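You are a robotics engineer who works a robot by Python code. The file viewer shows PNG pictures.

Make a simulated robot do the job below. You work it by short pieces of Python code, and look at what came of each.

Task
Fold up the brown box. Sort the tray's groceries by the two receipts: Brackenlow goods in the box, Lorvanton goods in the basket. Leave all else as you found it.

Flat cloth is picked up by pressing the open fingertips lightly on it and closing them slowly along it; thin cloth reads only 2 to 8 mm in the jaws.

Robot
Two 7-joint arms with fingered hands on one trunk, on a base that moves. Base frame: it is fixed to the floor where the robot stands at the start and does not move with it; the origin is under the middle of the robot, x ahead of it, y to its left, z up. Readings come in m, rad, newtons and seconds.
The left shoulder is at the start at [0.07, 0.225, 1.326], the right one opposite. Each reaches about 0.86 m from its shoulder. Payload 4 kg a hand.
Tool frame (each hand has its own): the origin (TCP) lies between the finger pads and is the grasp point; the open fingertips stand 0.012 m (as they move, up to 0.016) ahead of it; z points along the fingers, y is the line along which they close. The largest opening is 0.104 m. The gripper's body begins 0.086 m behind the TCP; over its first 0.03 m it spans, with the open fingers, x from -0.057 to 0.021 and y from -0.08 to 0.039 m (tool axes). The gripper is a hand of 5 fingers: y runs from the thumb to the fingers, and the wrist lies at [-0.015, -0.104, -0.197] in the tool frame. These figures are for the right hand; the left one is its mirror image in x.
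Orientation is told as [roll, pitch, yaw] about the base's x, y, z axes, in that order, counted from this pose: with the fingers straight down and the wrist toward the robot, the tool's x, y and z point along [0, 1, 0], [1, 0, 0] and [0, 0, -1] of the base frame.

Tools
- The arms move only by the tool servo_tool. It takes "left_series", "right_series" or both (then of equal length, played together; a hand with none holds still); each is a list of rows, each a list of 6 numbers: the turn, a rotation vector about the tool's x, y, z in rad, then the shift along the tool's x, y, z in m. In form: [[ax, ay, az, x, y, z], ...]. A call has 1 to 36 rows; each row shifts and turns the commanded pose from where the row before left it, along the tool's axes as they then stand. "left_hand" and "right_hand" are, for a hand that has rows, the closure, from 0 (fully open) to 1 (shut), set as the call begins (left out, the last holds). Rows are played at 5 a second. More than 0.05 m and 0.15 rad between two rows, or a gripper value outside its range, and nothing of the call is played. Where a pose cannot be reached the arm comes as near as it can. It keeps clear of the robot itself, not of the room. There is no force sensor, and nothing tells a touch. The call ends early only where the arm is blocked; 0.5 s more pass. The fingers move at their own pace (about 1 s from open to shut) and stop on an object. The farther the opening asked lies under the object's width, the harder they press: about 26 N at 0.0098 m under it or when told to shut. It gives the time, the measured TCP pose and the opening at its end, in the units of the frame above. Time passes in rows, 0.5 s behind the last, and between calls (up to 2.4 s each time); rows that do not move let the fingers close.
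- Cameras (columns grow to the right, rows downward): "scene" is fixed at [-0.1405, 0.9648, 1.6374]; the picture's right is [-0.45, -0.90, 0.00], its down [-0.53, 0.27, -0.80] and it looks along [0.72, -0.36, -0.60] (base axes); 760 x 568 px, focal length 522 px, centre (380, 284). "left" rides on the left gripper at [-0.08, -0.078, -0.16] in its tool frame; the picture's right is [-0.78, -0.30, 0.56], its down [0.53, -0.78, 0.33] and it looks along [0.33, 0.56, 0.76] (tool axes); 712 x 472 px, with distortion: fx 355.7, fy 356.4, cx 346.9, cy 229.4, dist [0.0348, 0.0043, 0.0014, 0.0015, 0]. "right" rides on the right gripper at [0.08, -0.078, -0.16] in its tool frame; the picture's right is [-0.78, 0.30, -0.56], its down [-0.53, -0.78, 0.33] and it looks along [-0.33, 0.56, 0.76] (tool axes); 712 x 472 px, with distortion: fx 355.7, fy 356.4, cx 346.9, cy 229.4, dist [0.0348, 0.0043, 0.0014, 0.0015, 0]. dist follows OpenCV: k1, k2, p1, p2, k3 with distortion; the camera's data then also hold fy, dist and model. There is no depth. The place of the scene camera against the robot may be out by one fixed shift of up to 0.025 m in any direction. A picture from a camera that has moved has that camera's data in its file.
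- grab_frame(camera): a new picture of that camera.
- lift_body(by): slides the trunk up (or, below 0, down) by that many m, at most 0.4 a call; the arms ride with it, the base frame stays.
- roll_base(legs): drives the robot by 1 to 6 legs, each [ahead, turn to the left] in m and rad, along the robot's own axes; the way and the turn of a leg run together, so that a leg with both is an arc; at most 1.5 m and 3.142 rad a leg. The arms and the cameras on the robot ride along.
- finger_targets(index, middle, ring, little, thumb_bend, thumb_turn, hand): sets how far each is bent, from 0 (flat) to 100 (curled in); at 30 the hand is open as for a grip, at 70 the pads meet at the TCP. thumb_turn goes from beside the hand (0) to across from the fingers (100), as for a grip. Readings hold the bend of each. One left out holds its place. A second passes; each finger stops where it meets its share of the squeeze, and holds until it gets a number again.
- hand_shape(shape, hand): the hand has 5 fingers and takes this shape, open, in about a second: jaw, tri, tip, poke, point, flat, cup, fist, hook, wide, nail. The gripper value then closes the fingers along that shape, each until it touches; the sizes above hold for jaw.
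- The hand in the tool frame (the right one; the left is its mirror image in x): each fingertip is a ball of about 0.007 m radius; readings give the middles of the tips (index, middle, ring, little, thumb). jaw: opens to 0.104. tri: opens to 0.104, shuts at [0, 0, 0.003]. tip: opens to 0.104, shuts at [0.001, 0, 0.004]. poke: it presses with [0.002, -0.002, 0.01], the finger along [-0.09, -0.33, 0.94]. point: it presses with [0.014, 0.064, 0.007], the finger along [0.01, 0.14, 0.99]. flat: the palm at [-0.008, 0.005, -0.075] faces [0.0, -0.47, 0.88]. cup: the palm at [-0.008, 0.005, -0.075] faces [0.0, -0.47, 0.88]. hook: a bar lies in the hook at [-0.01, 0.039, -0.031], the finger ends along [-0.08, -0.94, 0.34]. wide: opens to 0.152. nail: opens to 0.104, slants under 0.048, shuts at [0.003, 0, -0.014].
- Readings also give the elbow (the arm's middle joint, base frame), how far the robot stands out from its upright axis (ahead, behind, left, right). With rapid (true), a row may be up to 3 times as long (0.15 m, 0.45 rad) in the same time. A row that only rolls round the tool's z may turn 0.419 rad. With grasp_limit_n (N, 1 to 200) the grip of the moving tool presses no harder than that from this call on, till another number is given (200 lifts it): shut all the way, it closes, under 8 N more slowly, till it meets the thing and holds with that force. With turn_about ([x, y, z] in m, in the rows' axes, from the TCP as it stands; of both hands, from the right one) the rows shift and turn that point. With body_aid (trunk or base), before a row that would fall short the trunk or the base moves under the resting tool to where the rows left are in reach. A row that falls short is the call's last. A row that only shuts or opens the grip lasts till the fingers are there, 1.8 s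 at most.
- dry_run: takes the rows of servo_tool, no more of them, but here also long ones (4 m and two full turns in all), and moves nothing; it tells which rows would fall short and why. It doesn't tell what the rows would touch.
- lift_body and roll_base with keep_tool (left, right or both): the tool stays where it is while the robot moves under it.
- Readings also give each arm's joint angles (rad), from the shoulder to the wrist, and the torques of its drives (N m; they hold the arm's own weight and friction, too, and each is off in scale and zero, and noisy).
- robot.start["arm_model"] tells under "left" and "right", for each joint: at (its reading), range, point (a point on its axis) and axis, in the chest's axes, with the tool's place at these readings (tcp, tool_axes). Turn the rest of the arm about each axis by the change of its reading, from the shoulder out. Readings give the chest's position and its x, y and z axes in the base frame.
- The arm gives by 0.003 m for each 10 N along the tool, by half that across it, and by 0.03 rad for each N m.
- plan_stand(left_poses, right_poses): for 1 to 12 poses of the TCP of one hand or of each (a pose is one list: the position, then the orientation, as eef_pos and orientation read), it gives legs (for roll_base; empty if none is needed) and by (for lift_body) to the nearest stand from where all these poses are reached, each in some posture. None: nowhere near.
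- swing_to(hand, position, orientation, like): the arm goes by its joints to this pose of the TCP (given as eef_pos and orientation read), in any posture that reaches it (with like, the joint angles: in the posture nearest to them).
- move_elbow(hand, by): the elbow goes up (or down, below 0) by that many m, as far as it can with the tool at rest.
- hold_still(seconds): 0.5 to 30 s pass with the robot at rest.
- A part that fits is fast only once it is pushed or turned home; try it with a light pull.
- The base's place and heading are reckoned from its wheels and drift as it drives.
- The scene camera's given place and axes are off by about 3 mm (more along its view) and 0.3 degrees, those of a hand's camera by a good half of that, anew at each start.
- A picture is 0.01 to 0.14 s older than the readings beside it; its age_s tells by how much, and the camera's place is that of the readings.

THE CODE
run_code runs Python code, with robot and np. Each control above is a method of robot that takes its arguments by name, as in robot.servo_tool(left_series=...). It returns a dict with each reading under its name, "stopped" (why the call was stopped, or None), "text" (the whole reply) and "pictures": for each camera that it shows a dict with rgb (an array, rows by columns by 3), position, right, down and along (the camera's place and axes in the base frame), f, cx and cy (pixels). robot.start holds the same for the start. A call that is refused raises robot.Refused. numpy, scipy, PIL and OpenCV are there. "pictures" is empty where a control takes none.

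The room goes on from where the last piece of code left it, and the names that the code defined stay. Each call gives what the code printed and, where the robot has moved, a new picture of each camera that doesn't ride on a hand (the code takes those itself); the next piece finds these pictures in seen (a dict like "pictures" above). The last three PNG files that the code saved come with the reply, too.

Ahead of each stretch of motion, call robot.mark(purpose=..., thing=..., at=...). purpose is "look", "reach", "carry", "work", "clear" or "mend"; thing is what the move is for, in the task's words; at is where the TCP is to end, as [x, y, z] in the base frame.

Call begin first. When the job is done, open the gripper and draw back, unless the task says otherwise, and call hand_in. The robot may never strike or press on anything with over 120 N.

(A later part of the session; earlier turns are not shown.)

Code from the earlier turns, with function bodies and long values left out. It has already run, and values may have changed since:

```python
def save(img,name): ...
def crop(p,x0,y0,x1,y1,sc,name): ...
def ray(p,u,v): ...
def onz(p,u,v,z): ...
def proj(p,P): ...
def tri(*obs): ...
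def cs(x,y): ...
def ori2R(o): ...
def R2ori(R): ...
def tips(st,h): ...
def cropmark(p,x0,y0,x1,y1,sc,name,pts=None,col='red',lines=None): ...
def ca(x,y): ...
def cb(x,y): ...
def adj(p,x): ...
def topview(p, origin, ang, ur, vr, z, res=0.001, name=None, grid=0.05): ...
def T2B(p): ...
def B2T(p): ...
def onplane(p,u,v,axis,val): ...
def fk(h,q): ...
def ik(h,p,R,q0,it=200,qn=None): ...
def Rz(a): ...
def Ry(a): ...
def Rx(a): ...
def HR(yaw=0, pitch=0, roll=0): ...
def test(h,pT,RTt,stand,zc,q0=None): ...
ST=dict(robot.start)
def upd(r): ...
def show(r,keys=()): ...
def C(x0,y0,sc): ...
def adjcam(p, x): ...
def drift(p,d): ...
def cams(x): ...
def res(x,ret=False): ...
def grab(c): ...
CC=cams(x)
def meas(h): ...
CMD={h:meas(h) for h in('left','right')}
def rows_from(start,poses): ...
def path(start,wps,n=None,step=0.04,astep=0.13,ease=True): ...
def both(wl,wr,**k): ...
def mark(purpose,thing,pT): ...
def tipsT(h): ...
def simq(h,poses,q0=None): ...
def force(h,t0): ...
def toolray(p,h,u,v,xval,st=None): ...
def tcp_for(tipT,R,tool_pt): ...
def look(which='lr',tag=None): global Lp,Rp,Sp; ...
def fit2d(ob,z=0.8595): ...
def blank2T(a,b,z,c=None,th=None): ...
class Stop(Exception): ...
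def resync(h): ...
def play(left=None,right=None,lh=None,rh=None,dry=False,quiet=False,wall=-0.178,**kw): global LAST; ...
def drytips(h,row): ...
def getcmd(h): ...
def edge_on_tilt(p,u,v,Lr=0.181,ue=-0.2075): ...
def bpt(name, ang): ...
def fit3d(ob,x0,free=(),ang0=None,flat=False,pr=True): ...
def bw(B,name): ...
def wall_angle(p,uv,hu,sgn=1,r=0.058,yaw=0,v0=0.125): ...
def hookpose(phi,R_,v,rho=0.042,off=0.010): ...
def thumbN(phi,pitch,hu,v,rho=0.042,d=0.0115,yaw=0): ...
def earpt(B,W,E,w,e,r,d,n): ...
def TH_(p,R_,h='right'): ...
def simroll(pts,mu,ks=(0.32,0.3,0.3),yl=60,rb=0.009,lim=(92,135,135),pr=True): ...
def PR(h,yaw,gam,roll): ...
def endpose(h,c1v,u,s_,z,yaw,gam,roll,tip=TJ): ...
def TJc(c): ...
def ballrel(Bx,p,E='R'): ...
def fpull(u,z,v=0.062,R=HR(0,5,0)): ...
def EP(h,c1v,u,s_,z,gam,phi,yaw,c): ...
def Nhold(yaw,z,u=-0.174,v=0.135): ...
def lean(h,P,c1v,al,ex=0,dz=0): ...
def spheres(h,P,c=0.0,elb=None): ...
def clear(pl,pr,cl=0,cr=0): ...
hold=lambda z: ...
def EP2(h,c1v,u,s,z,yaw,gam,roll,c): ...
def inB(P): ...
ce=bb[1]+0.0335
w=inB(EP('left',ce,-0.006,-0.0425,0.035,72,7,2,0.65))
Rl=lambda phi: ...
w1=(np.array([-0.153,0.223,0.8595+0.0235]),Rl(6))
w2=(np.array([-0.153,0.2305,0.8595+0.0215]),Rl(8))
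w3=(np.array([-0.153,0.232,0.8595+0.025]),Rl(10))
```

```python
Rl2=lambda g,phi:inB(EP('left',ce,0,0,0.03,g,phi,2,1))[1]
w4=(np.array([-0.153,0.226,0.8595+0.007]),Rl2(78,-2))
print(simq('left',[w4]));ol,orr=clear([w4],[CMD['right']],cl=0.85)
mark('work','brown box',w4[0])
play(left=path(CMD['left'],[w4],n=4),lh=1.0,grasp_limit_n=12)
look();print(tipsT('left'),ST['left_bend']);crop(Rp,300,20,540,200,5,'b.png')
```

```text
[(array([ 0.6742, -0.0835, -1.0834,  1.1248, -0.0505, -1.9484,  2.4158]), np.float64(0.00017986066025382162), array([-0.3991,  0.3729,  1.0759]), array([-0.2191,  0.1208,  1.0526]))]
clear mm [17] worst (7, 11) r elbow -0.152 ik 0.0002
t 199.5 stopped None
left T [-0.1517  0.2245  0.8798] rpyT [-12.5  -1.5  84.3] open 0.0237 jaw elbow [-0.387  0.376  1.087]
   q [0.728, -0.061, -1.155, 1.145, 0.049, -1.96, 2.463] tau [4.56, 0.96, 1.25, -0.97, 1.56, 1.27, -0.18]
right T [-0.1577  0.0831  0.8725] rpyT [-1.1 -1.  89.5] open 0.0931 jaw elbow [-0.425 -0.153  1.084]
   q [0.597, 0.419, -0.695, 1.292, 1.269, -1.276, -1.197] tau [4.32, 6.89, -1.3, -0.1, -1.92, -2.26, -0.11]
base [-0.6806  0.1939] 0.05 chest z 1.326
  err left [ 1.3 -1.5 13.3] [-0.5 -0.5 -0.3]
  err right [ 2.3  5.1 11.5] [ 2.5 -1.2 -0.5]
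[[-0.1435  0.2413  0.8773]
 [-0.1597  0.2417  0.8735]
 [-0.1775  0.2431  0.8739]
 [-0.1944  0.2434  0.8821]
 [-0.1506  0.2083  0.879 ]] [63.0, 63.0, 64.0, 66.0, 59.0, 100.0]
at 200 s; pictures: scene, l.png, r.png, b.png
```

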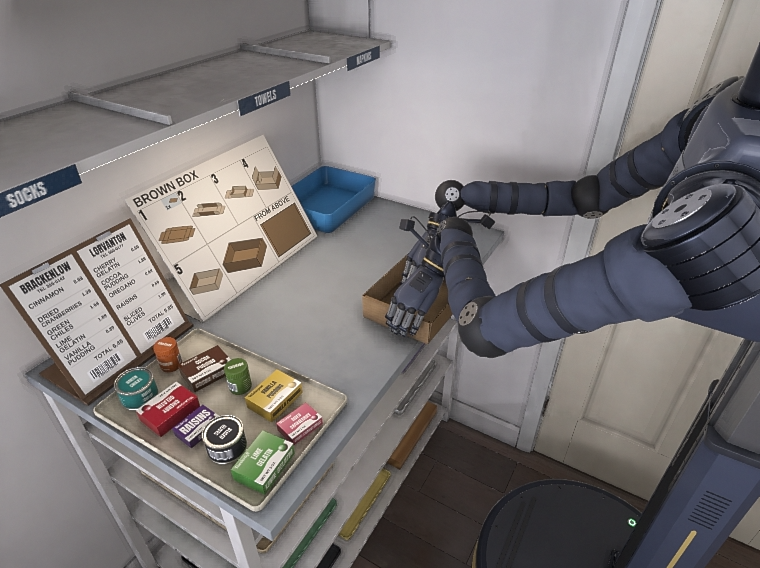

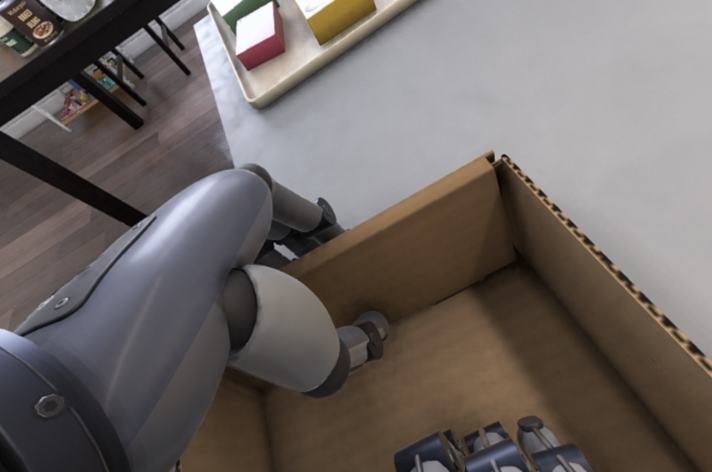

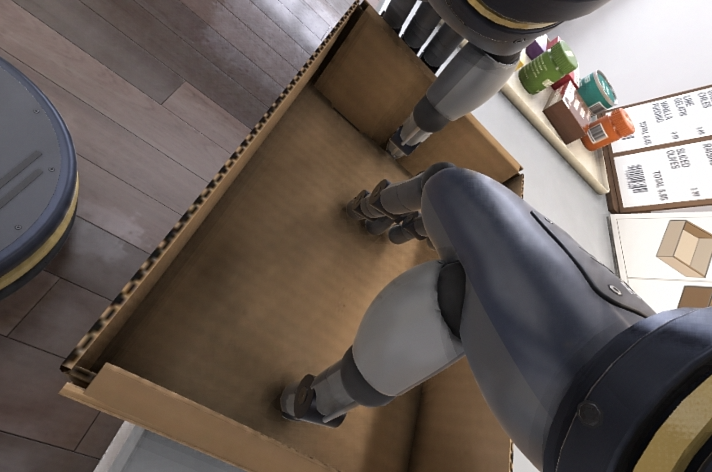

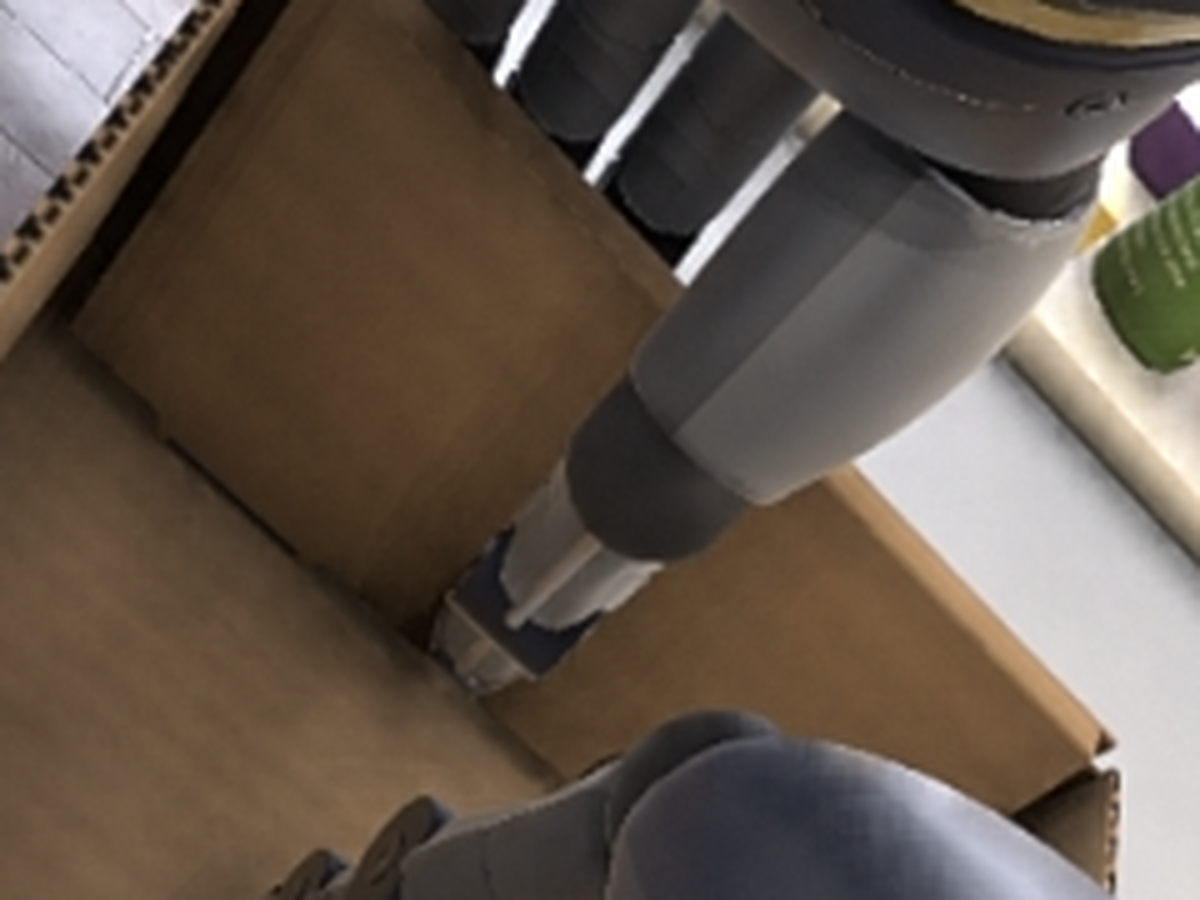

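```python
w5=(np.array([-0.153,0.238,0.8595+0.0255]),Rl2(76,19))
mark('work','brown box',w5[0])
play(left=path(CMD['left'],[w5],n=4)+[w5]*5,lh=1.0,grasp_limit_n=200)
look();print(tipsT('left'),ST['left_bend']);crop(Rp,300,20,540,200,5,'b.png')
```

```text
t 201.9 stopped None
left T [-0.1541  0.2358  0.8813] rpyT [-13.7  18.6  84.7] open 0.0109 jaw elbow [-0.409  0.444  1.064]
   q [0.627, 0.133, -0.979, 1.449, 0.208, -1.819, 2.463] tau [15.89, 0.57, 6.96, 6.44, -1.36, -1.54, 0.2]
right T [-0.1575  0.0829  0.872 ] rpyT [-0.9 -1.2 90.2] open 0.0972 jaw elbow [-0.425 -0.153  1.081]
   q [0.599, 0.421, -0.695, 1.299, 1.278, -1.286, -1.199] tau [5.57, 7.5, 0.0, -1.32, -2.78, -0.9, -0.16]
base [-0.6806  0.1939] 0.05 chest z 1.3266
  err left [-1.1 -2.2 -3.7] [ 0.5  0.2 -0. ]
  err right [ 2.5  4.9 11. ] [ 2.7 -0.9  0.2]
[[-0.146   0.2427  0.8773]
 [-0.1642  0.2446  0.874 ]
 [-0.1793  0.2461  0.8729]
 [-0.1979  0.2509  0.88  ]
 [-0.1538  0.2244  0.8837]] [70.0, 69.0, 69.0, 70.0, 64.0, 100.0]
at 202 s; pictures: scene, l.png, r.png, b.png
```

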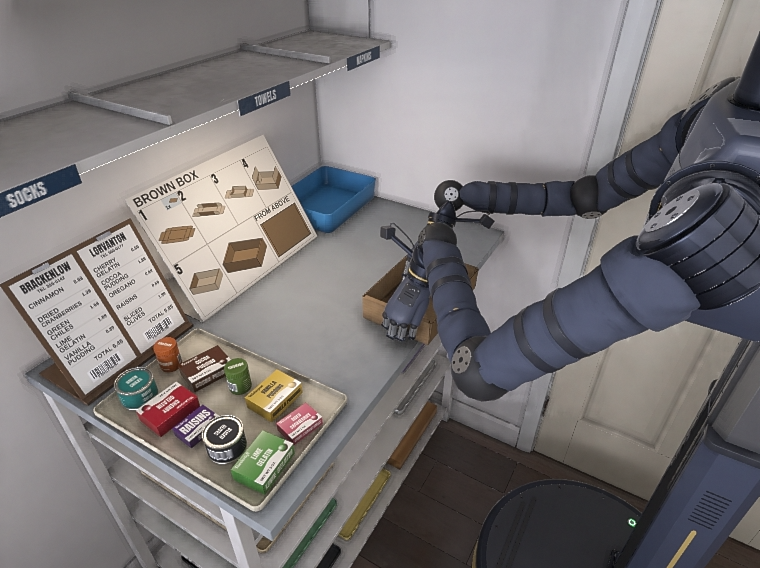

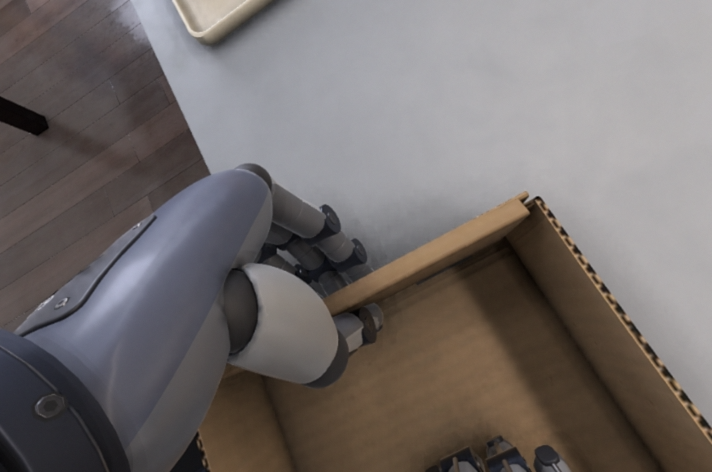

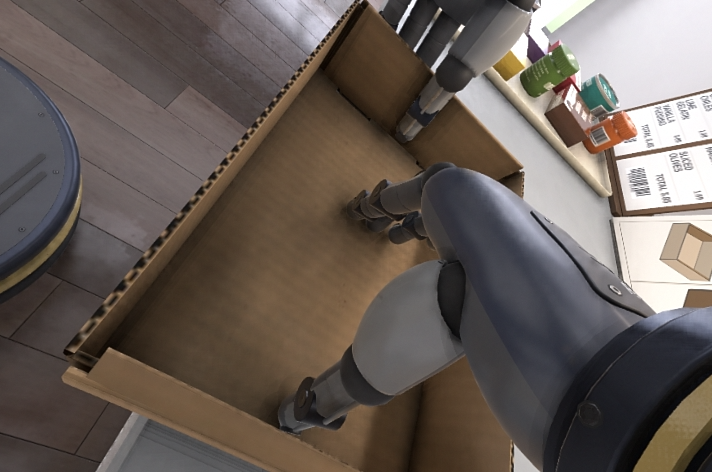

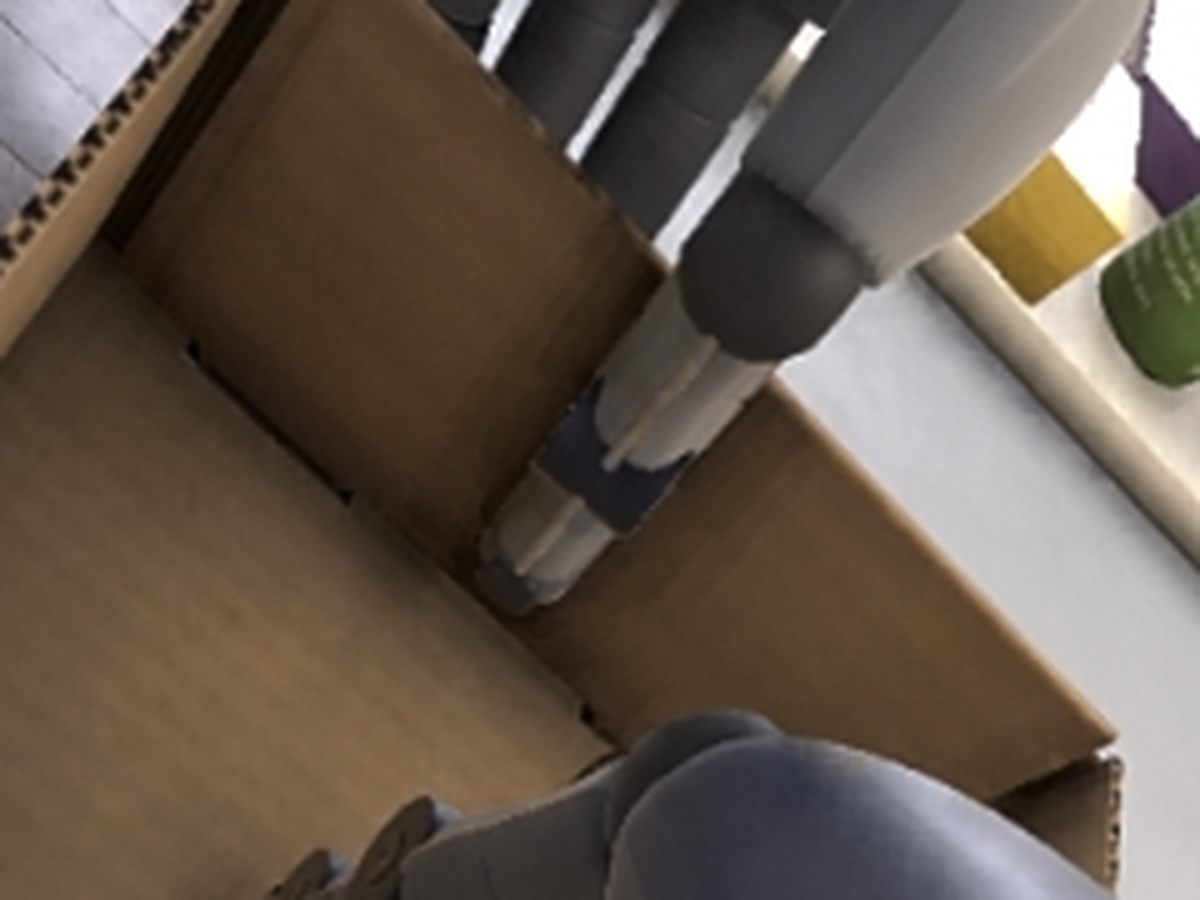

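```python
w6=(np.array([-0.153,0.2345,0.863]),Rl2(76,-5))
pl=path(CMD['left'],[w6],n=5);ol,orr=clear(pl,[CMD['right']],cl=0.9);print(ol[-1][0])
mark('work','brown box',w6[0])
play(left=pl)
look();print(tipsT('left'),ST['left_bend']);crop(Rp,300,20,540,200,5,'b.png');crop(Lp,360,130,560,340,5,'a.png')
```

```text
clear mm [55, 47, 35, 23, 17] worst (7, 11) r elbow -0.152 ik 0.0
[ 0.7109 -0.0588 -1.2012  1.1152  0.0132 -1.9506  2.5001]
t 203.4 stopped None
left T [-0.1534  0.2311  0.8774] rpyT [-14.7  -5.3  84.6] open 0.0132 jaw elbow [-0.38   0.383  1.092]
   q [0.756, -0.051, -1.25, 1.134, 0.075, -1.974, 2.527] tau [4.25, 2.28, 1.21, -1.93, 1.83, 1.66, -0.16]
right T [-0.1592  0.0822  0.8734] rpyT [-1.1 -1.1 89.9] open 0.0962 jaw elbow [-0.424 -0.153  1.082]
   q [0.599, 0.419, -0.695, 1.295, 1.274, -1.281, -1.201] tau [5.81, 7.66, -0.29, -0.69, -2.51, -1.54, -0.09]
base [-0.6806  0.1939] 0.05 chest z 1.3256
  err left [-0.4 -3.4 14.4] [ 0.3 -0.7 -0.1]
  err right [ 0.8  4.2 12.4] [ 2.6 -1.1 -0.1]
[[-0.1455  0.2414  0.8768]
 [-0.1628  0.2435  0.8734]
 [-0.1782  0.2441  0.8724]
 [-0.1968  0.245   0.879 ]
 [-0.1521  0.2236  0.8784]] [68.0, 69.0, 69.0, 70.0, 65.0, 100.0]
at 203 s; pictures: scene, r.png, b.png, a.png
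```

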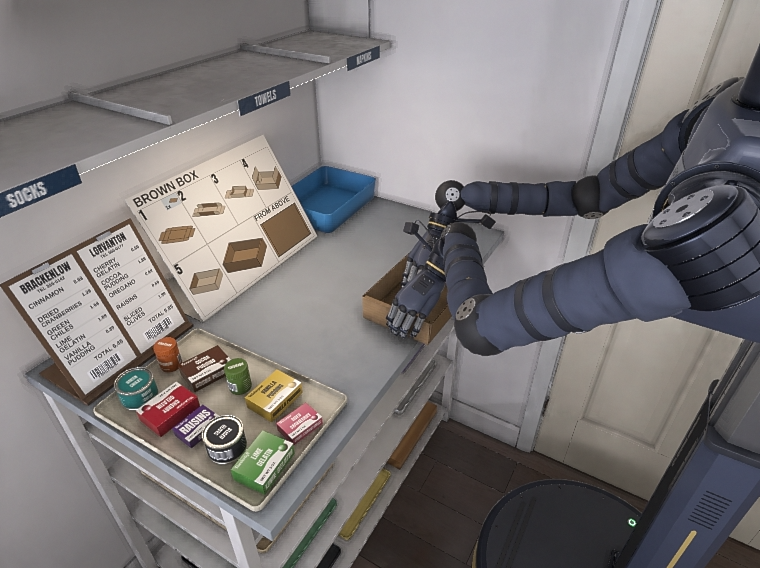

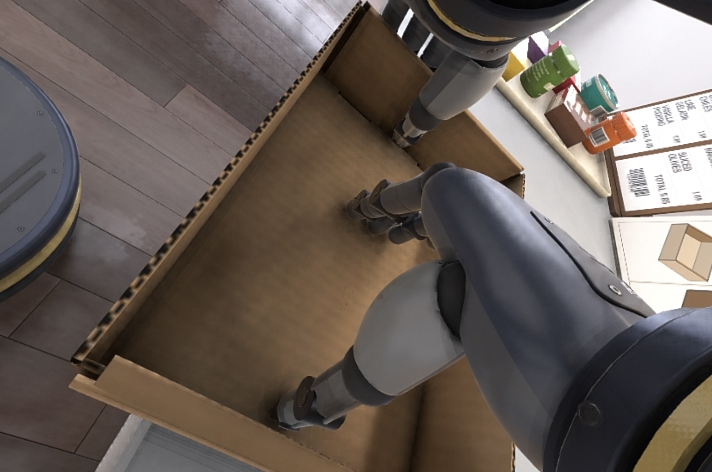

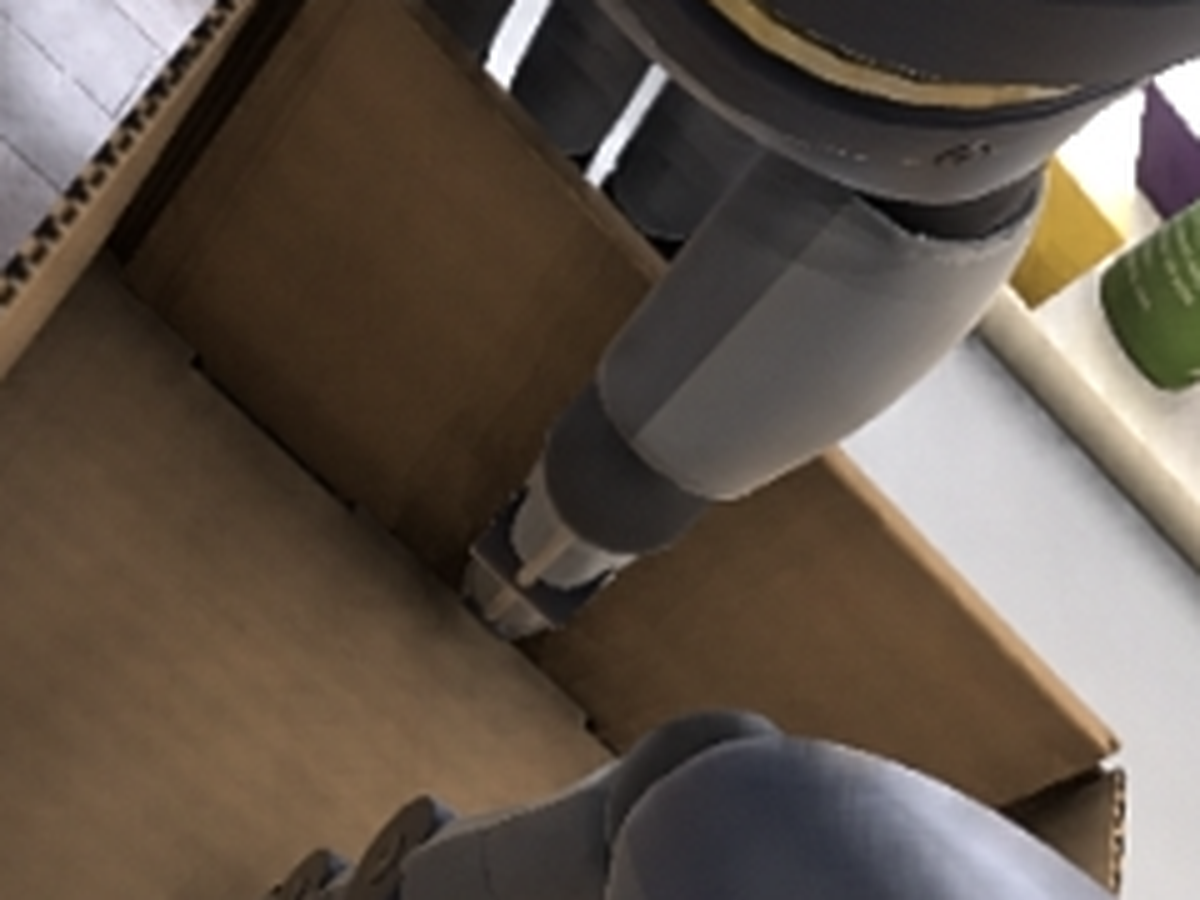

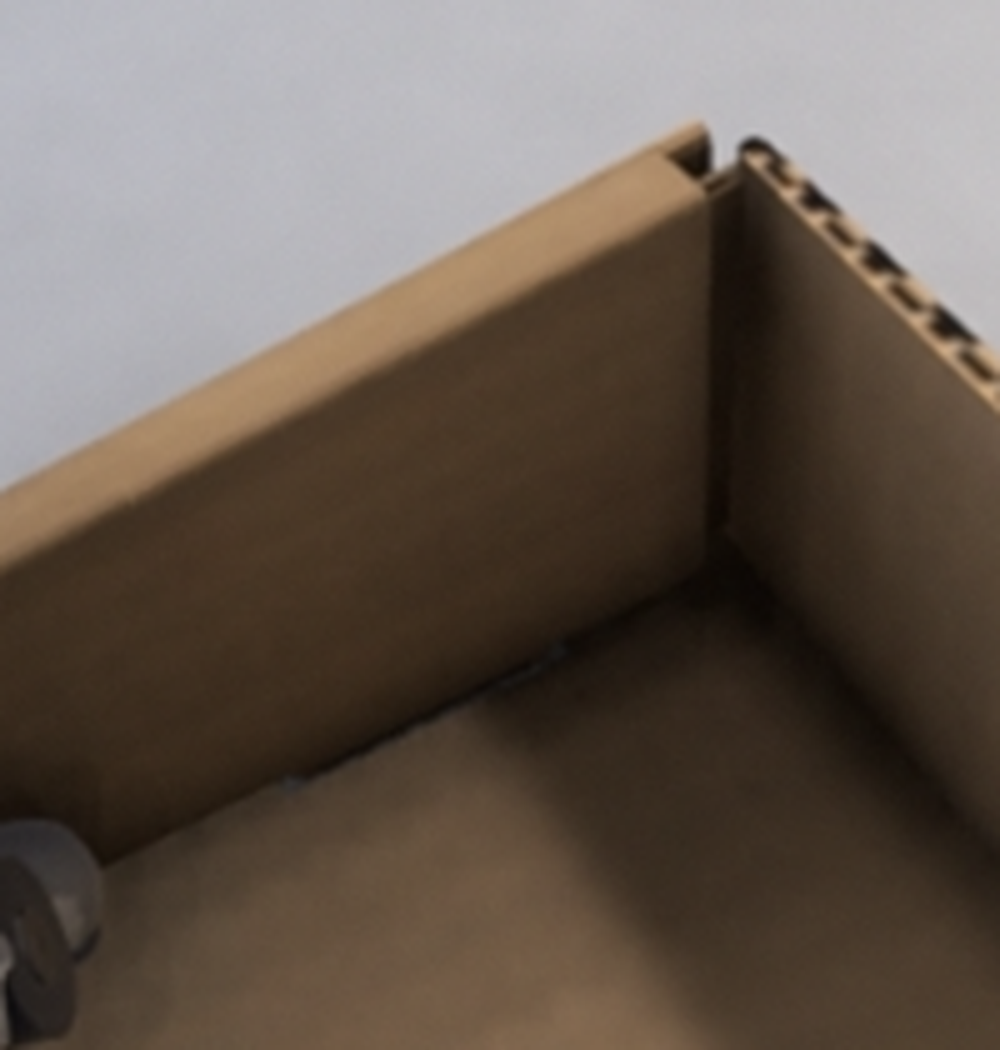

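```python
print(list(CC));print(B2T(CC['l1']['position']),B2T(Sp['position']))
crop(Sp,85,320,355,520,5,'a.png');crop(CC['l1'],0,0,712,472,2,'b.png');crop(Sp,270,150,400,245,9,'c.png')
```

```text
['s0', 's', 'l0', 'l1', 'r1']
[-0.2229  0.5999  1.2075] [-0.55    0.9852  1.6227]
at 203 s; pictures: a.png, b.png, c.png
```

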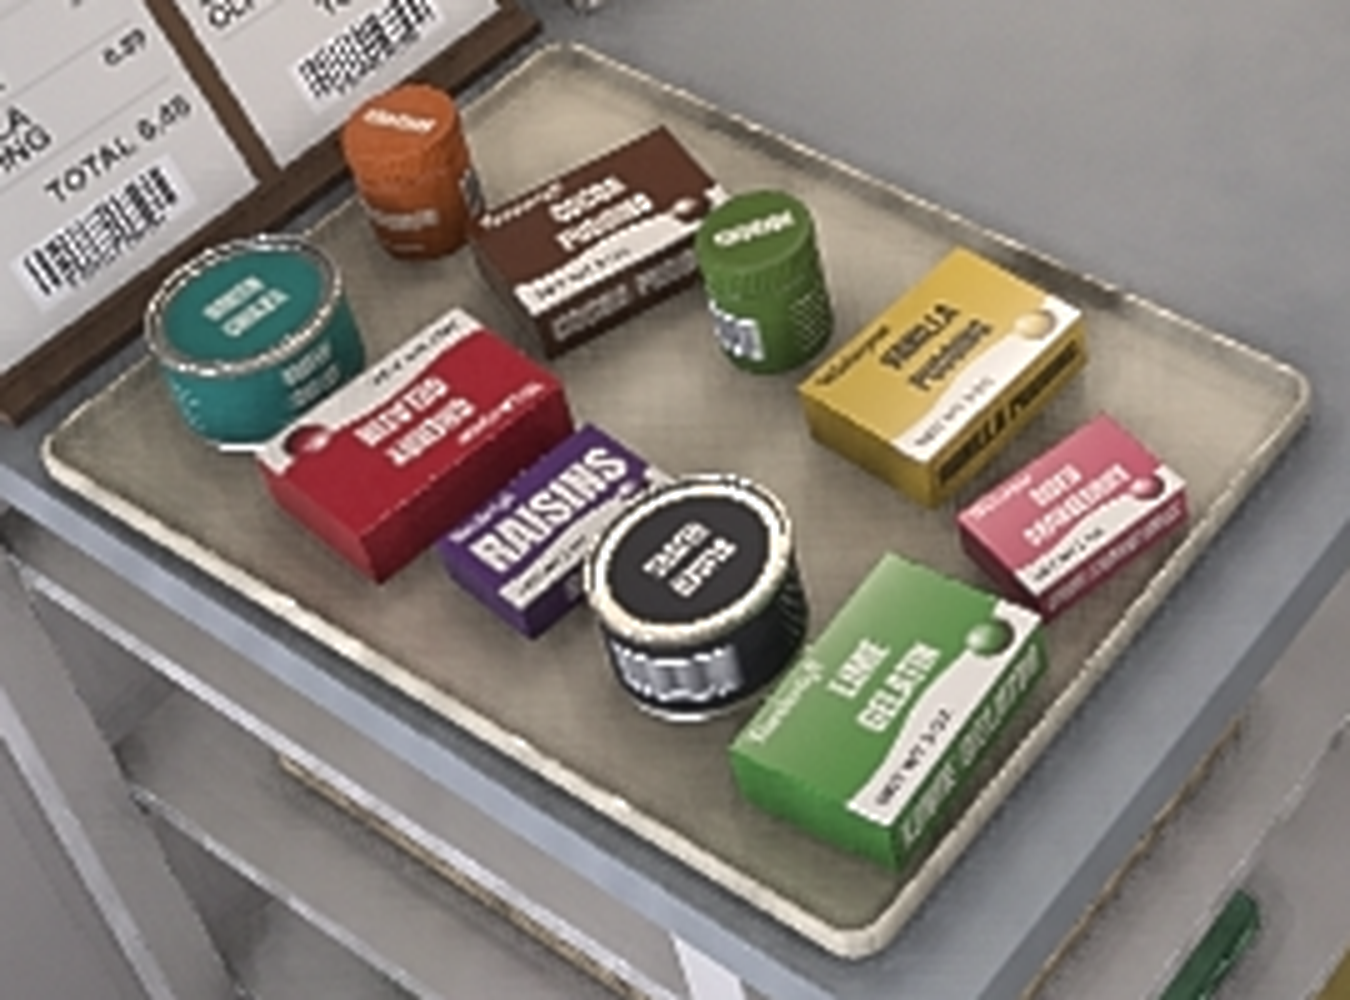

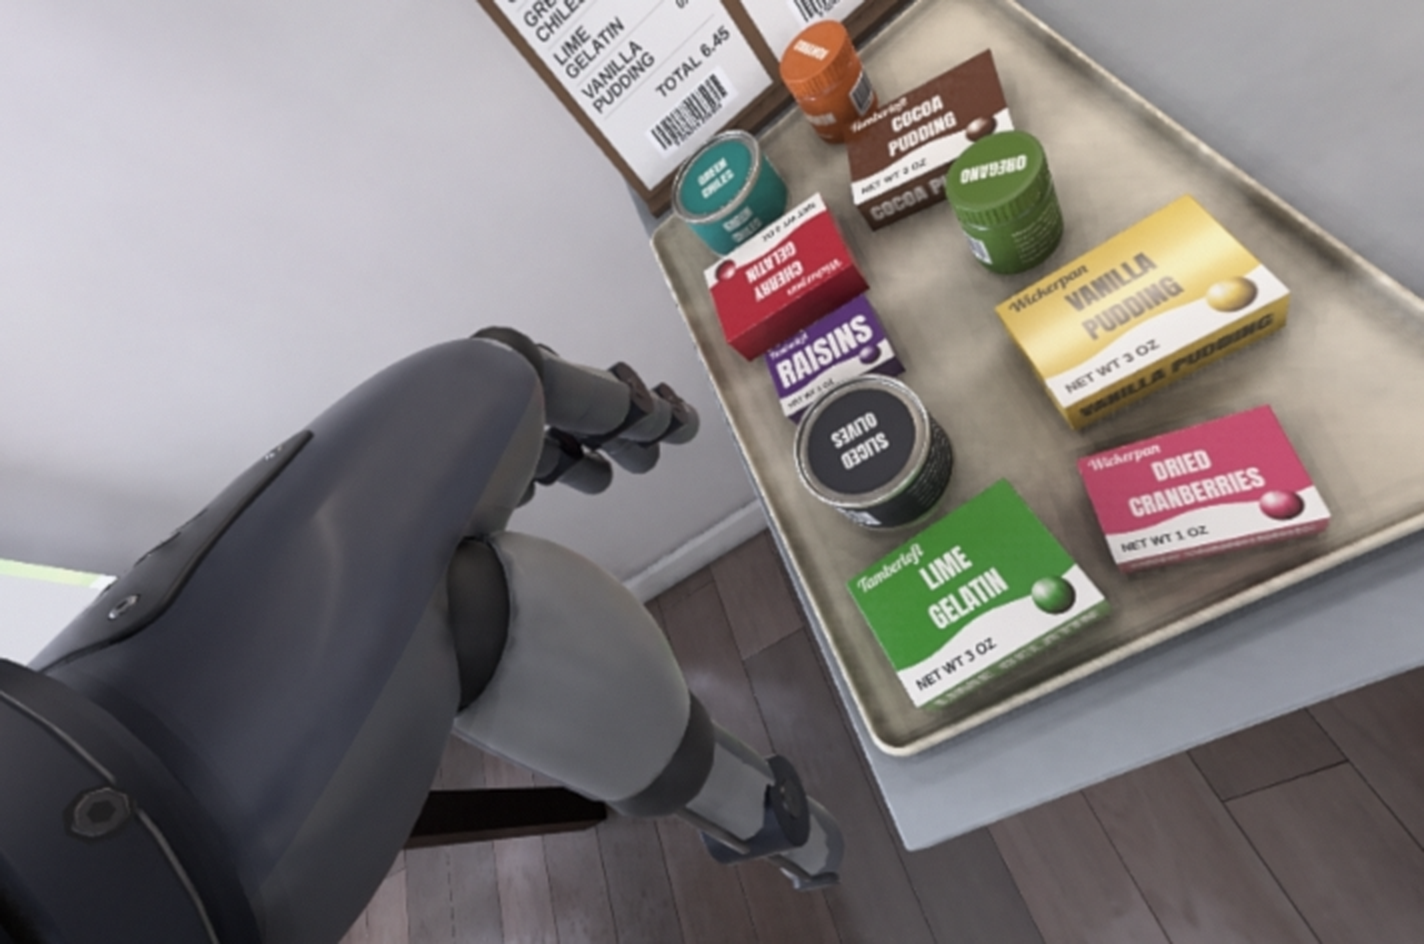

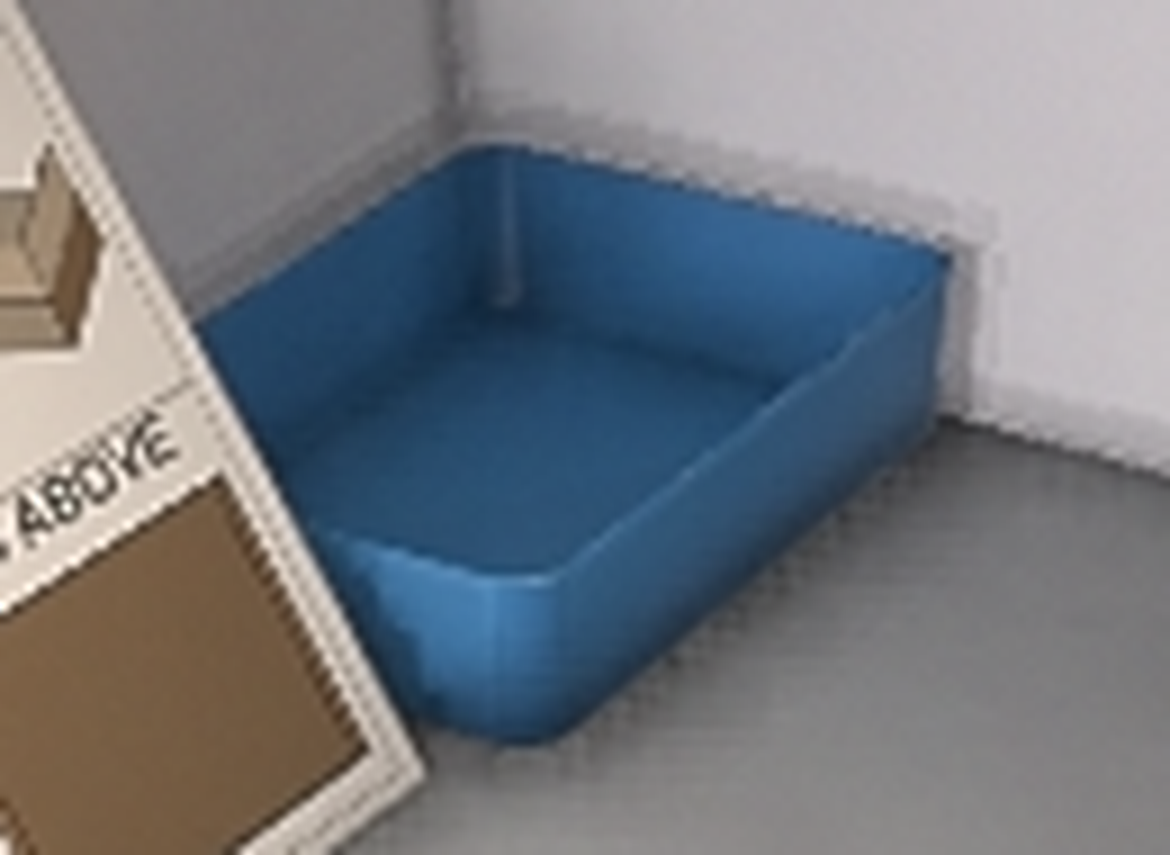

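```python
L1=CC['l1'];s_=C(85,320,5);l_=C(0,0,2)
P={'lime':[((888,552),(1004,479)),((1045,625),(1110,605)),((893,830),(917,705)),((730,745),(848,582))],
'cran':[((1100,412),(1270,404)),((1188,487),(1330,520)),((1040,595),(1116,563)),((955,512),(1078,456))],
'van':[((957,248),(1188,196)),((1083,317),(1288,294)),((930,462),(1063,410)),((800,388),(996,310))],
'cocoa':[((665,126),(990,49)),((738,207),(1015,128)),((543,318),(856,203)),((470,228),(846,128))],
'cherry':[((462,308),(820,193)),((562,388),(853,260)),((362,545),(727,342)),((253,455),(703,272))],
'rais':[((590,423),(866,294)),((670,490),(897,352)),((522,610),(785,420)),((437,543),(765,350))]}
G={}
for n,ps in P.items():
    X=[tri((Sp,*s_(*a)),(L1,*l_(*b))) for a,b in ps];Q=np.array([B2T(x[0]) for x in X]);G[n]=Q
    print(n,Q.round(4).tolist(),[round(x[1][0]*1000,1) for x in X])
for n,a,b in[('olives',(692,558),(862,440)),('chiles',(247,303),(716,177)),('cinn',(402,120),(812,50)),('oreg',(753,232),(995,170))]:
    X,e=tri((Sp,*s_(*a)),(L1,*l_(*b)));G[n]=B2T(X);print(n,G[n].round(4),round(e[0]*1000,1))
c_=C(270,150,9)
for z in(0.917,0.922,0.927):
    print(z,[B2T(onz(Sp,*c_(*uv),z))[:2].round(3).tolist() for uv in[(200,325),(450,155),(520,147),(940,255),(925,283),(560,572),(480,575),(320,535)]])
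print([B2T(onz(Sp,*c_(*uv),0.857))[:2].round(3).tolist() for uv in[(935,425),(565,735),(490,740),(420,715),(425,775),(1170,478)]],[B2T(onz(Sp,*c_(*uv),0.860))[:2].round(3).tolist() for uv in[(275,450),(480,318),(560,322),(790,385)]])
```

```text
lime [[-0.0968, 0.604, 0.8953], [-0.1595, 0.5989, 0.8927], [-0.1636, 0.6824, 0.8927], [-0.1024, 0.6861, 0.8949]] [0.4, 0.6, 1.0, 0.5]
cran [[-0.1184, 0.5137, 0.888], [-0.1639, 0.5257, 0.8875], [-0.1464, 0.5876, 0.8868], [-0.1007, 0.5749, 0.8872]] [1.2, 0.2, 0.5, 0.4]
van [[-0.0256, 0.4804, 0.8929], [-0.0877, 0.4847, 0.8934], [-0.0855, 0.5692, 0.8988], [-0.0222, 0.5645, 0.895]] [1.0, 0.1, 0.5, 0.6]
cocoa [[0.1214, 0.4864, 0.8921], [0.0658, 0.5044, 0.8902], [0.086, 0.5861, 0.8954], [0.1468, 0.5657, 0.8916]] [0.1, 0.2, 2.0, 0.7]
cherry [[0.1141, 0.5984, 0.8947], [0.059, 0.6043, 0.8895], [0.0648, 0.6897, 0.8915], [0.1253, 0.6837, 0.8939]] [0.2, 1.4, 1.5, 0.4]
rais [[0.0407, 0.6086, 0.8836], [0.0012, 0.6121, 0.8756], [-0.0019, 0.6801, 0.8879], [0.0492, 0.6731, 0.8835]] [0.4, 0.5, 0.2, 1.1]
olives [-0.0509  0.6459  0.9091] 0.3
chiles [0.1698 0.6444 0.91  ] 0.1
cinn [0.1818 0.5574 0.9245] 0.0
oreg [0.0269 0.5305 0.9191] 0.4
0.917 [[0.402, -0.118], [0.409, -0.271], [0.391, -0.289], [0.216, -0.289], [0.209, -0.268], [0.203, -0.04], [0.223, -0.026], [0.28, -0.022]]
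0.922 [[0.395, -0.111], [0.402, -0.262], [0.384, -0.28], [0.21, -0.28], [0.204, -0.259], [0.197, -0.033], [0.217, -0.019], [0.274, -0.015]]
0.927 [[0.388, -0.103], [0.395, -0.253], [0.378, -0.271], [0.205, -0.271], [0.198, -0.25], [0.192, -0.026], [0.212, -0.012], [0.268, -0.008]]
[[0.213, -0.28], [0.206, -0.042], [0.225, -0.028], [0.253, -0.029], [0.23, -0.001], [0.123, -0.287]] [[0.397, -0.144], [0.395, -0.263], [0.368, -0.275], [0.27, -0.275]]
at 203 s; pictures: none, as the robot has not moved
```

```python
m=meas('left')
def intool(uv,x):
    o,d=ray(Lp,*uv);o=B2T(o);d=B2T(T2B(o)+d)-o;o=m[1].T@(o-m[0]);d=m[1].T@d;t=(x-o[0])/d[0];return (o+t*d).round(4)
print('open idx',[intool(uv,x) for uv,x in[((340,211),-0.006),((331,201),-0.013),((312,191),-0.014),((258,180),-0.014)]])
print('half idx',[intool(uv,x) for uv,x in[((350,244),-0.006),((344,222),-0.013),((318,196),-0.014)]])
print('open thumb',[intool(uv,x) for uv,x in[((408,425),0),((394,410),-0.009),((345,385),0),((240,305),-0.014)]])
print('half thumb',[intool(uv,x) for uv,x in[((386,363),0),((384,373),-0.009),((335,385),0)]])
s_=C(85,320,5)
# tray rim
for a,b in[((872,950),(895,750)),((42,455),(652,238))]:
    X,e=tri((Sp,*s_(*a)),(L1,*l_(*b)));print('rim',B2T(X).round(4),round(e[0]*1000,1))
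print([B2T(onz(Sp,*s_(*uv),0.874))[:2].round(3).tolist() for uv in[(300,612),(700,845),(1000,775),(1250,470),(1200,335),(700,100),(500,72),(110,385)]])
for n,pts in[('olives',[(587,565),(800,552),(700,475),(685,645)]),('chiles',[(145,315),(347,290),(255,236),(235,372)]),('oreg',[(697,240),(810,225)]),('cinn',[(346,130),(457,113)])]:
    z=0.909 if n in('olives','chiles') else 0.9215;q=np.array([B2T(onz(Sp,*s_(*uv),z))[:2] for uv in pts]);print(n,q.mean(0).round(4),np.linalg.norm(q[0]-q[1]).round(4))
for n,uv in[('oreg',(995,170)),('cinn',(812,50))]: print(n,B2T(onz(L1,*l_(*uv),0.9215)))
for a,b in[((893,868),None),((930,505),(1073,428)),((378,583),(748,360)),((551,355),(872,228)),((1045,620),(1122,574))]:
    if b: X,e=tri((Sp,*s_(*a)),(L1,*l_(*b)));print('foot',B2T(X).round(4),round(e[0]*1000,1))
```

```text
open idx [array([-0.006 ,  0.0573,  0.0055]), array([-0.013 ,  0.0484, -0.0171]), array([-0.014 ,  0.0442, -0.0364]), array([-0.014 ,  0.0274, -0.0762])]
half idx [array([-0.006 ,  0.0305,  0.002 ]), array([-0.013 ,  0.0362, -0.0107]), array([-0.014 ,  0.0432, -0.032 ])]
open thumb [array([ 0.    , -0.0621,  0.0052]), array([-0.009 , -0.0579, -0.0206]), array([ 0.    , -0.0454, -0.0347]), array([-0.014 , -0.0304, -0.0947])]
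half thumb [array([ 0.    , -0.0352,  0.0057]), array([-0.009 , -0.0441, -0.0182]), array([ 0.    , -0.0454, -0.0411])]
rim [-0.1719  0.7069  0.8687] 1.1
rim [0.2115 0.7132 0.8731] 1.2
[[0.074, 0.713], [-0.106, 0.709], [-0.172, 0.642], [-0.172, 0.5], [-0.119, 0.456], [0.137, 0.455], [0.222, 0.485], [0.216, 0.68]]
olives [-0.0508  0.6456] 0.0695
chiles [0.1713 0.644 ] 0.0704
oreg [0.025 0.532] 0.0409
cinn [0.1844 0.5562] 0.0411
oreg [0.0243 0.5312 0.9215]
cinn [0.1862 0.557  0.9215]
foot [-0.082   0.5684  0.8718] 0.8
foot [0.0649 0.6891 0.8683] 0.2
foot [0.0883 0.5857 0.8711] 0.2
foot [-0.1479  0.588   0.8746] 0.1
at 203 s; pictures: none, as the robot has not moved
```

```python
crop(Rp,470,10,650,170,7,'a.png');crop(Lp,180,0,480,140,4.5,'b.png');crop(Sp,220,395,360,545,7,'c.png')
```

```text
at 203 s; pictures: a.png, b.png, c.png
```

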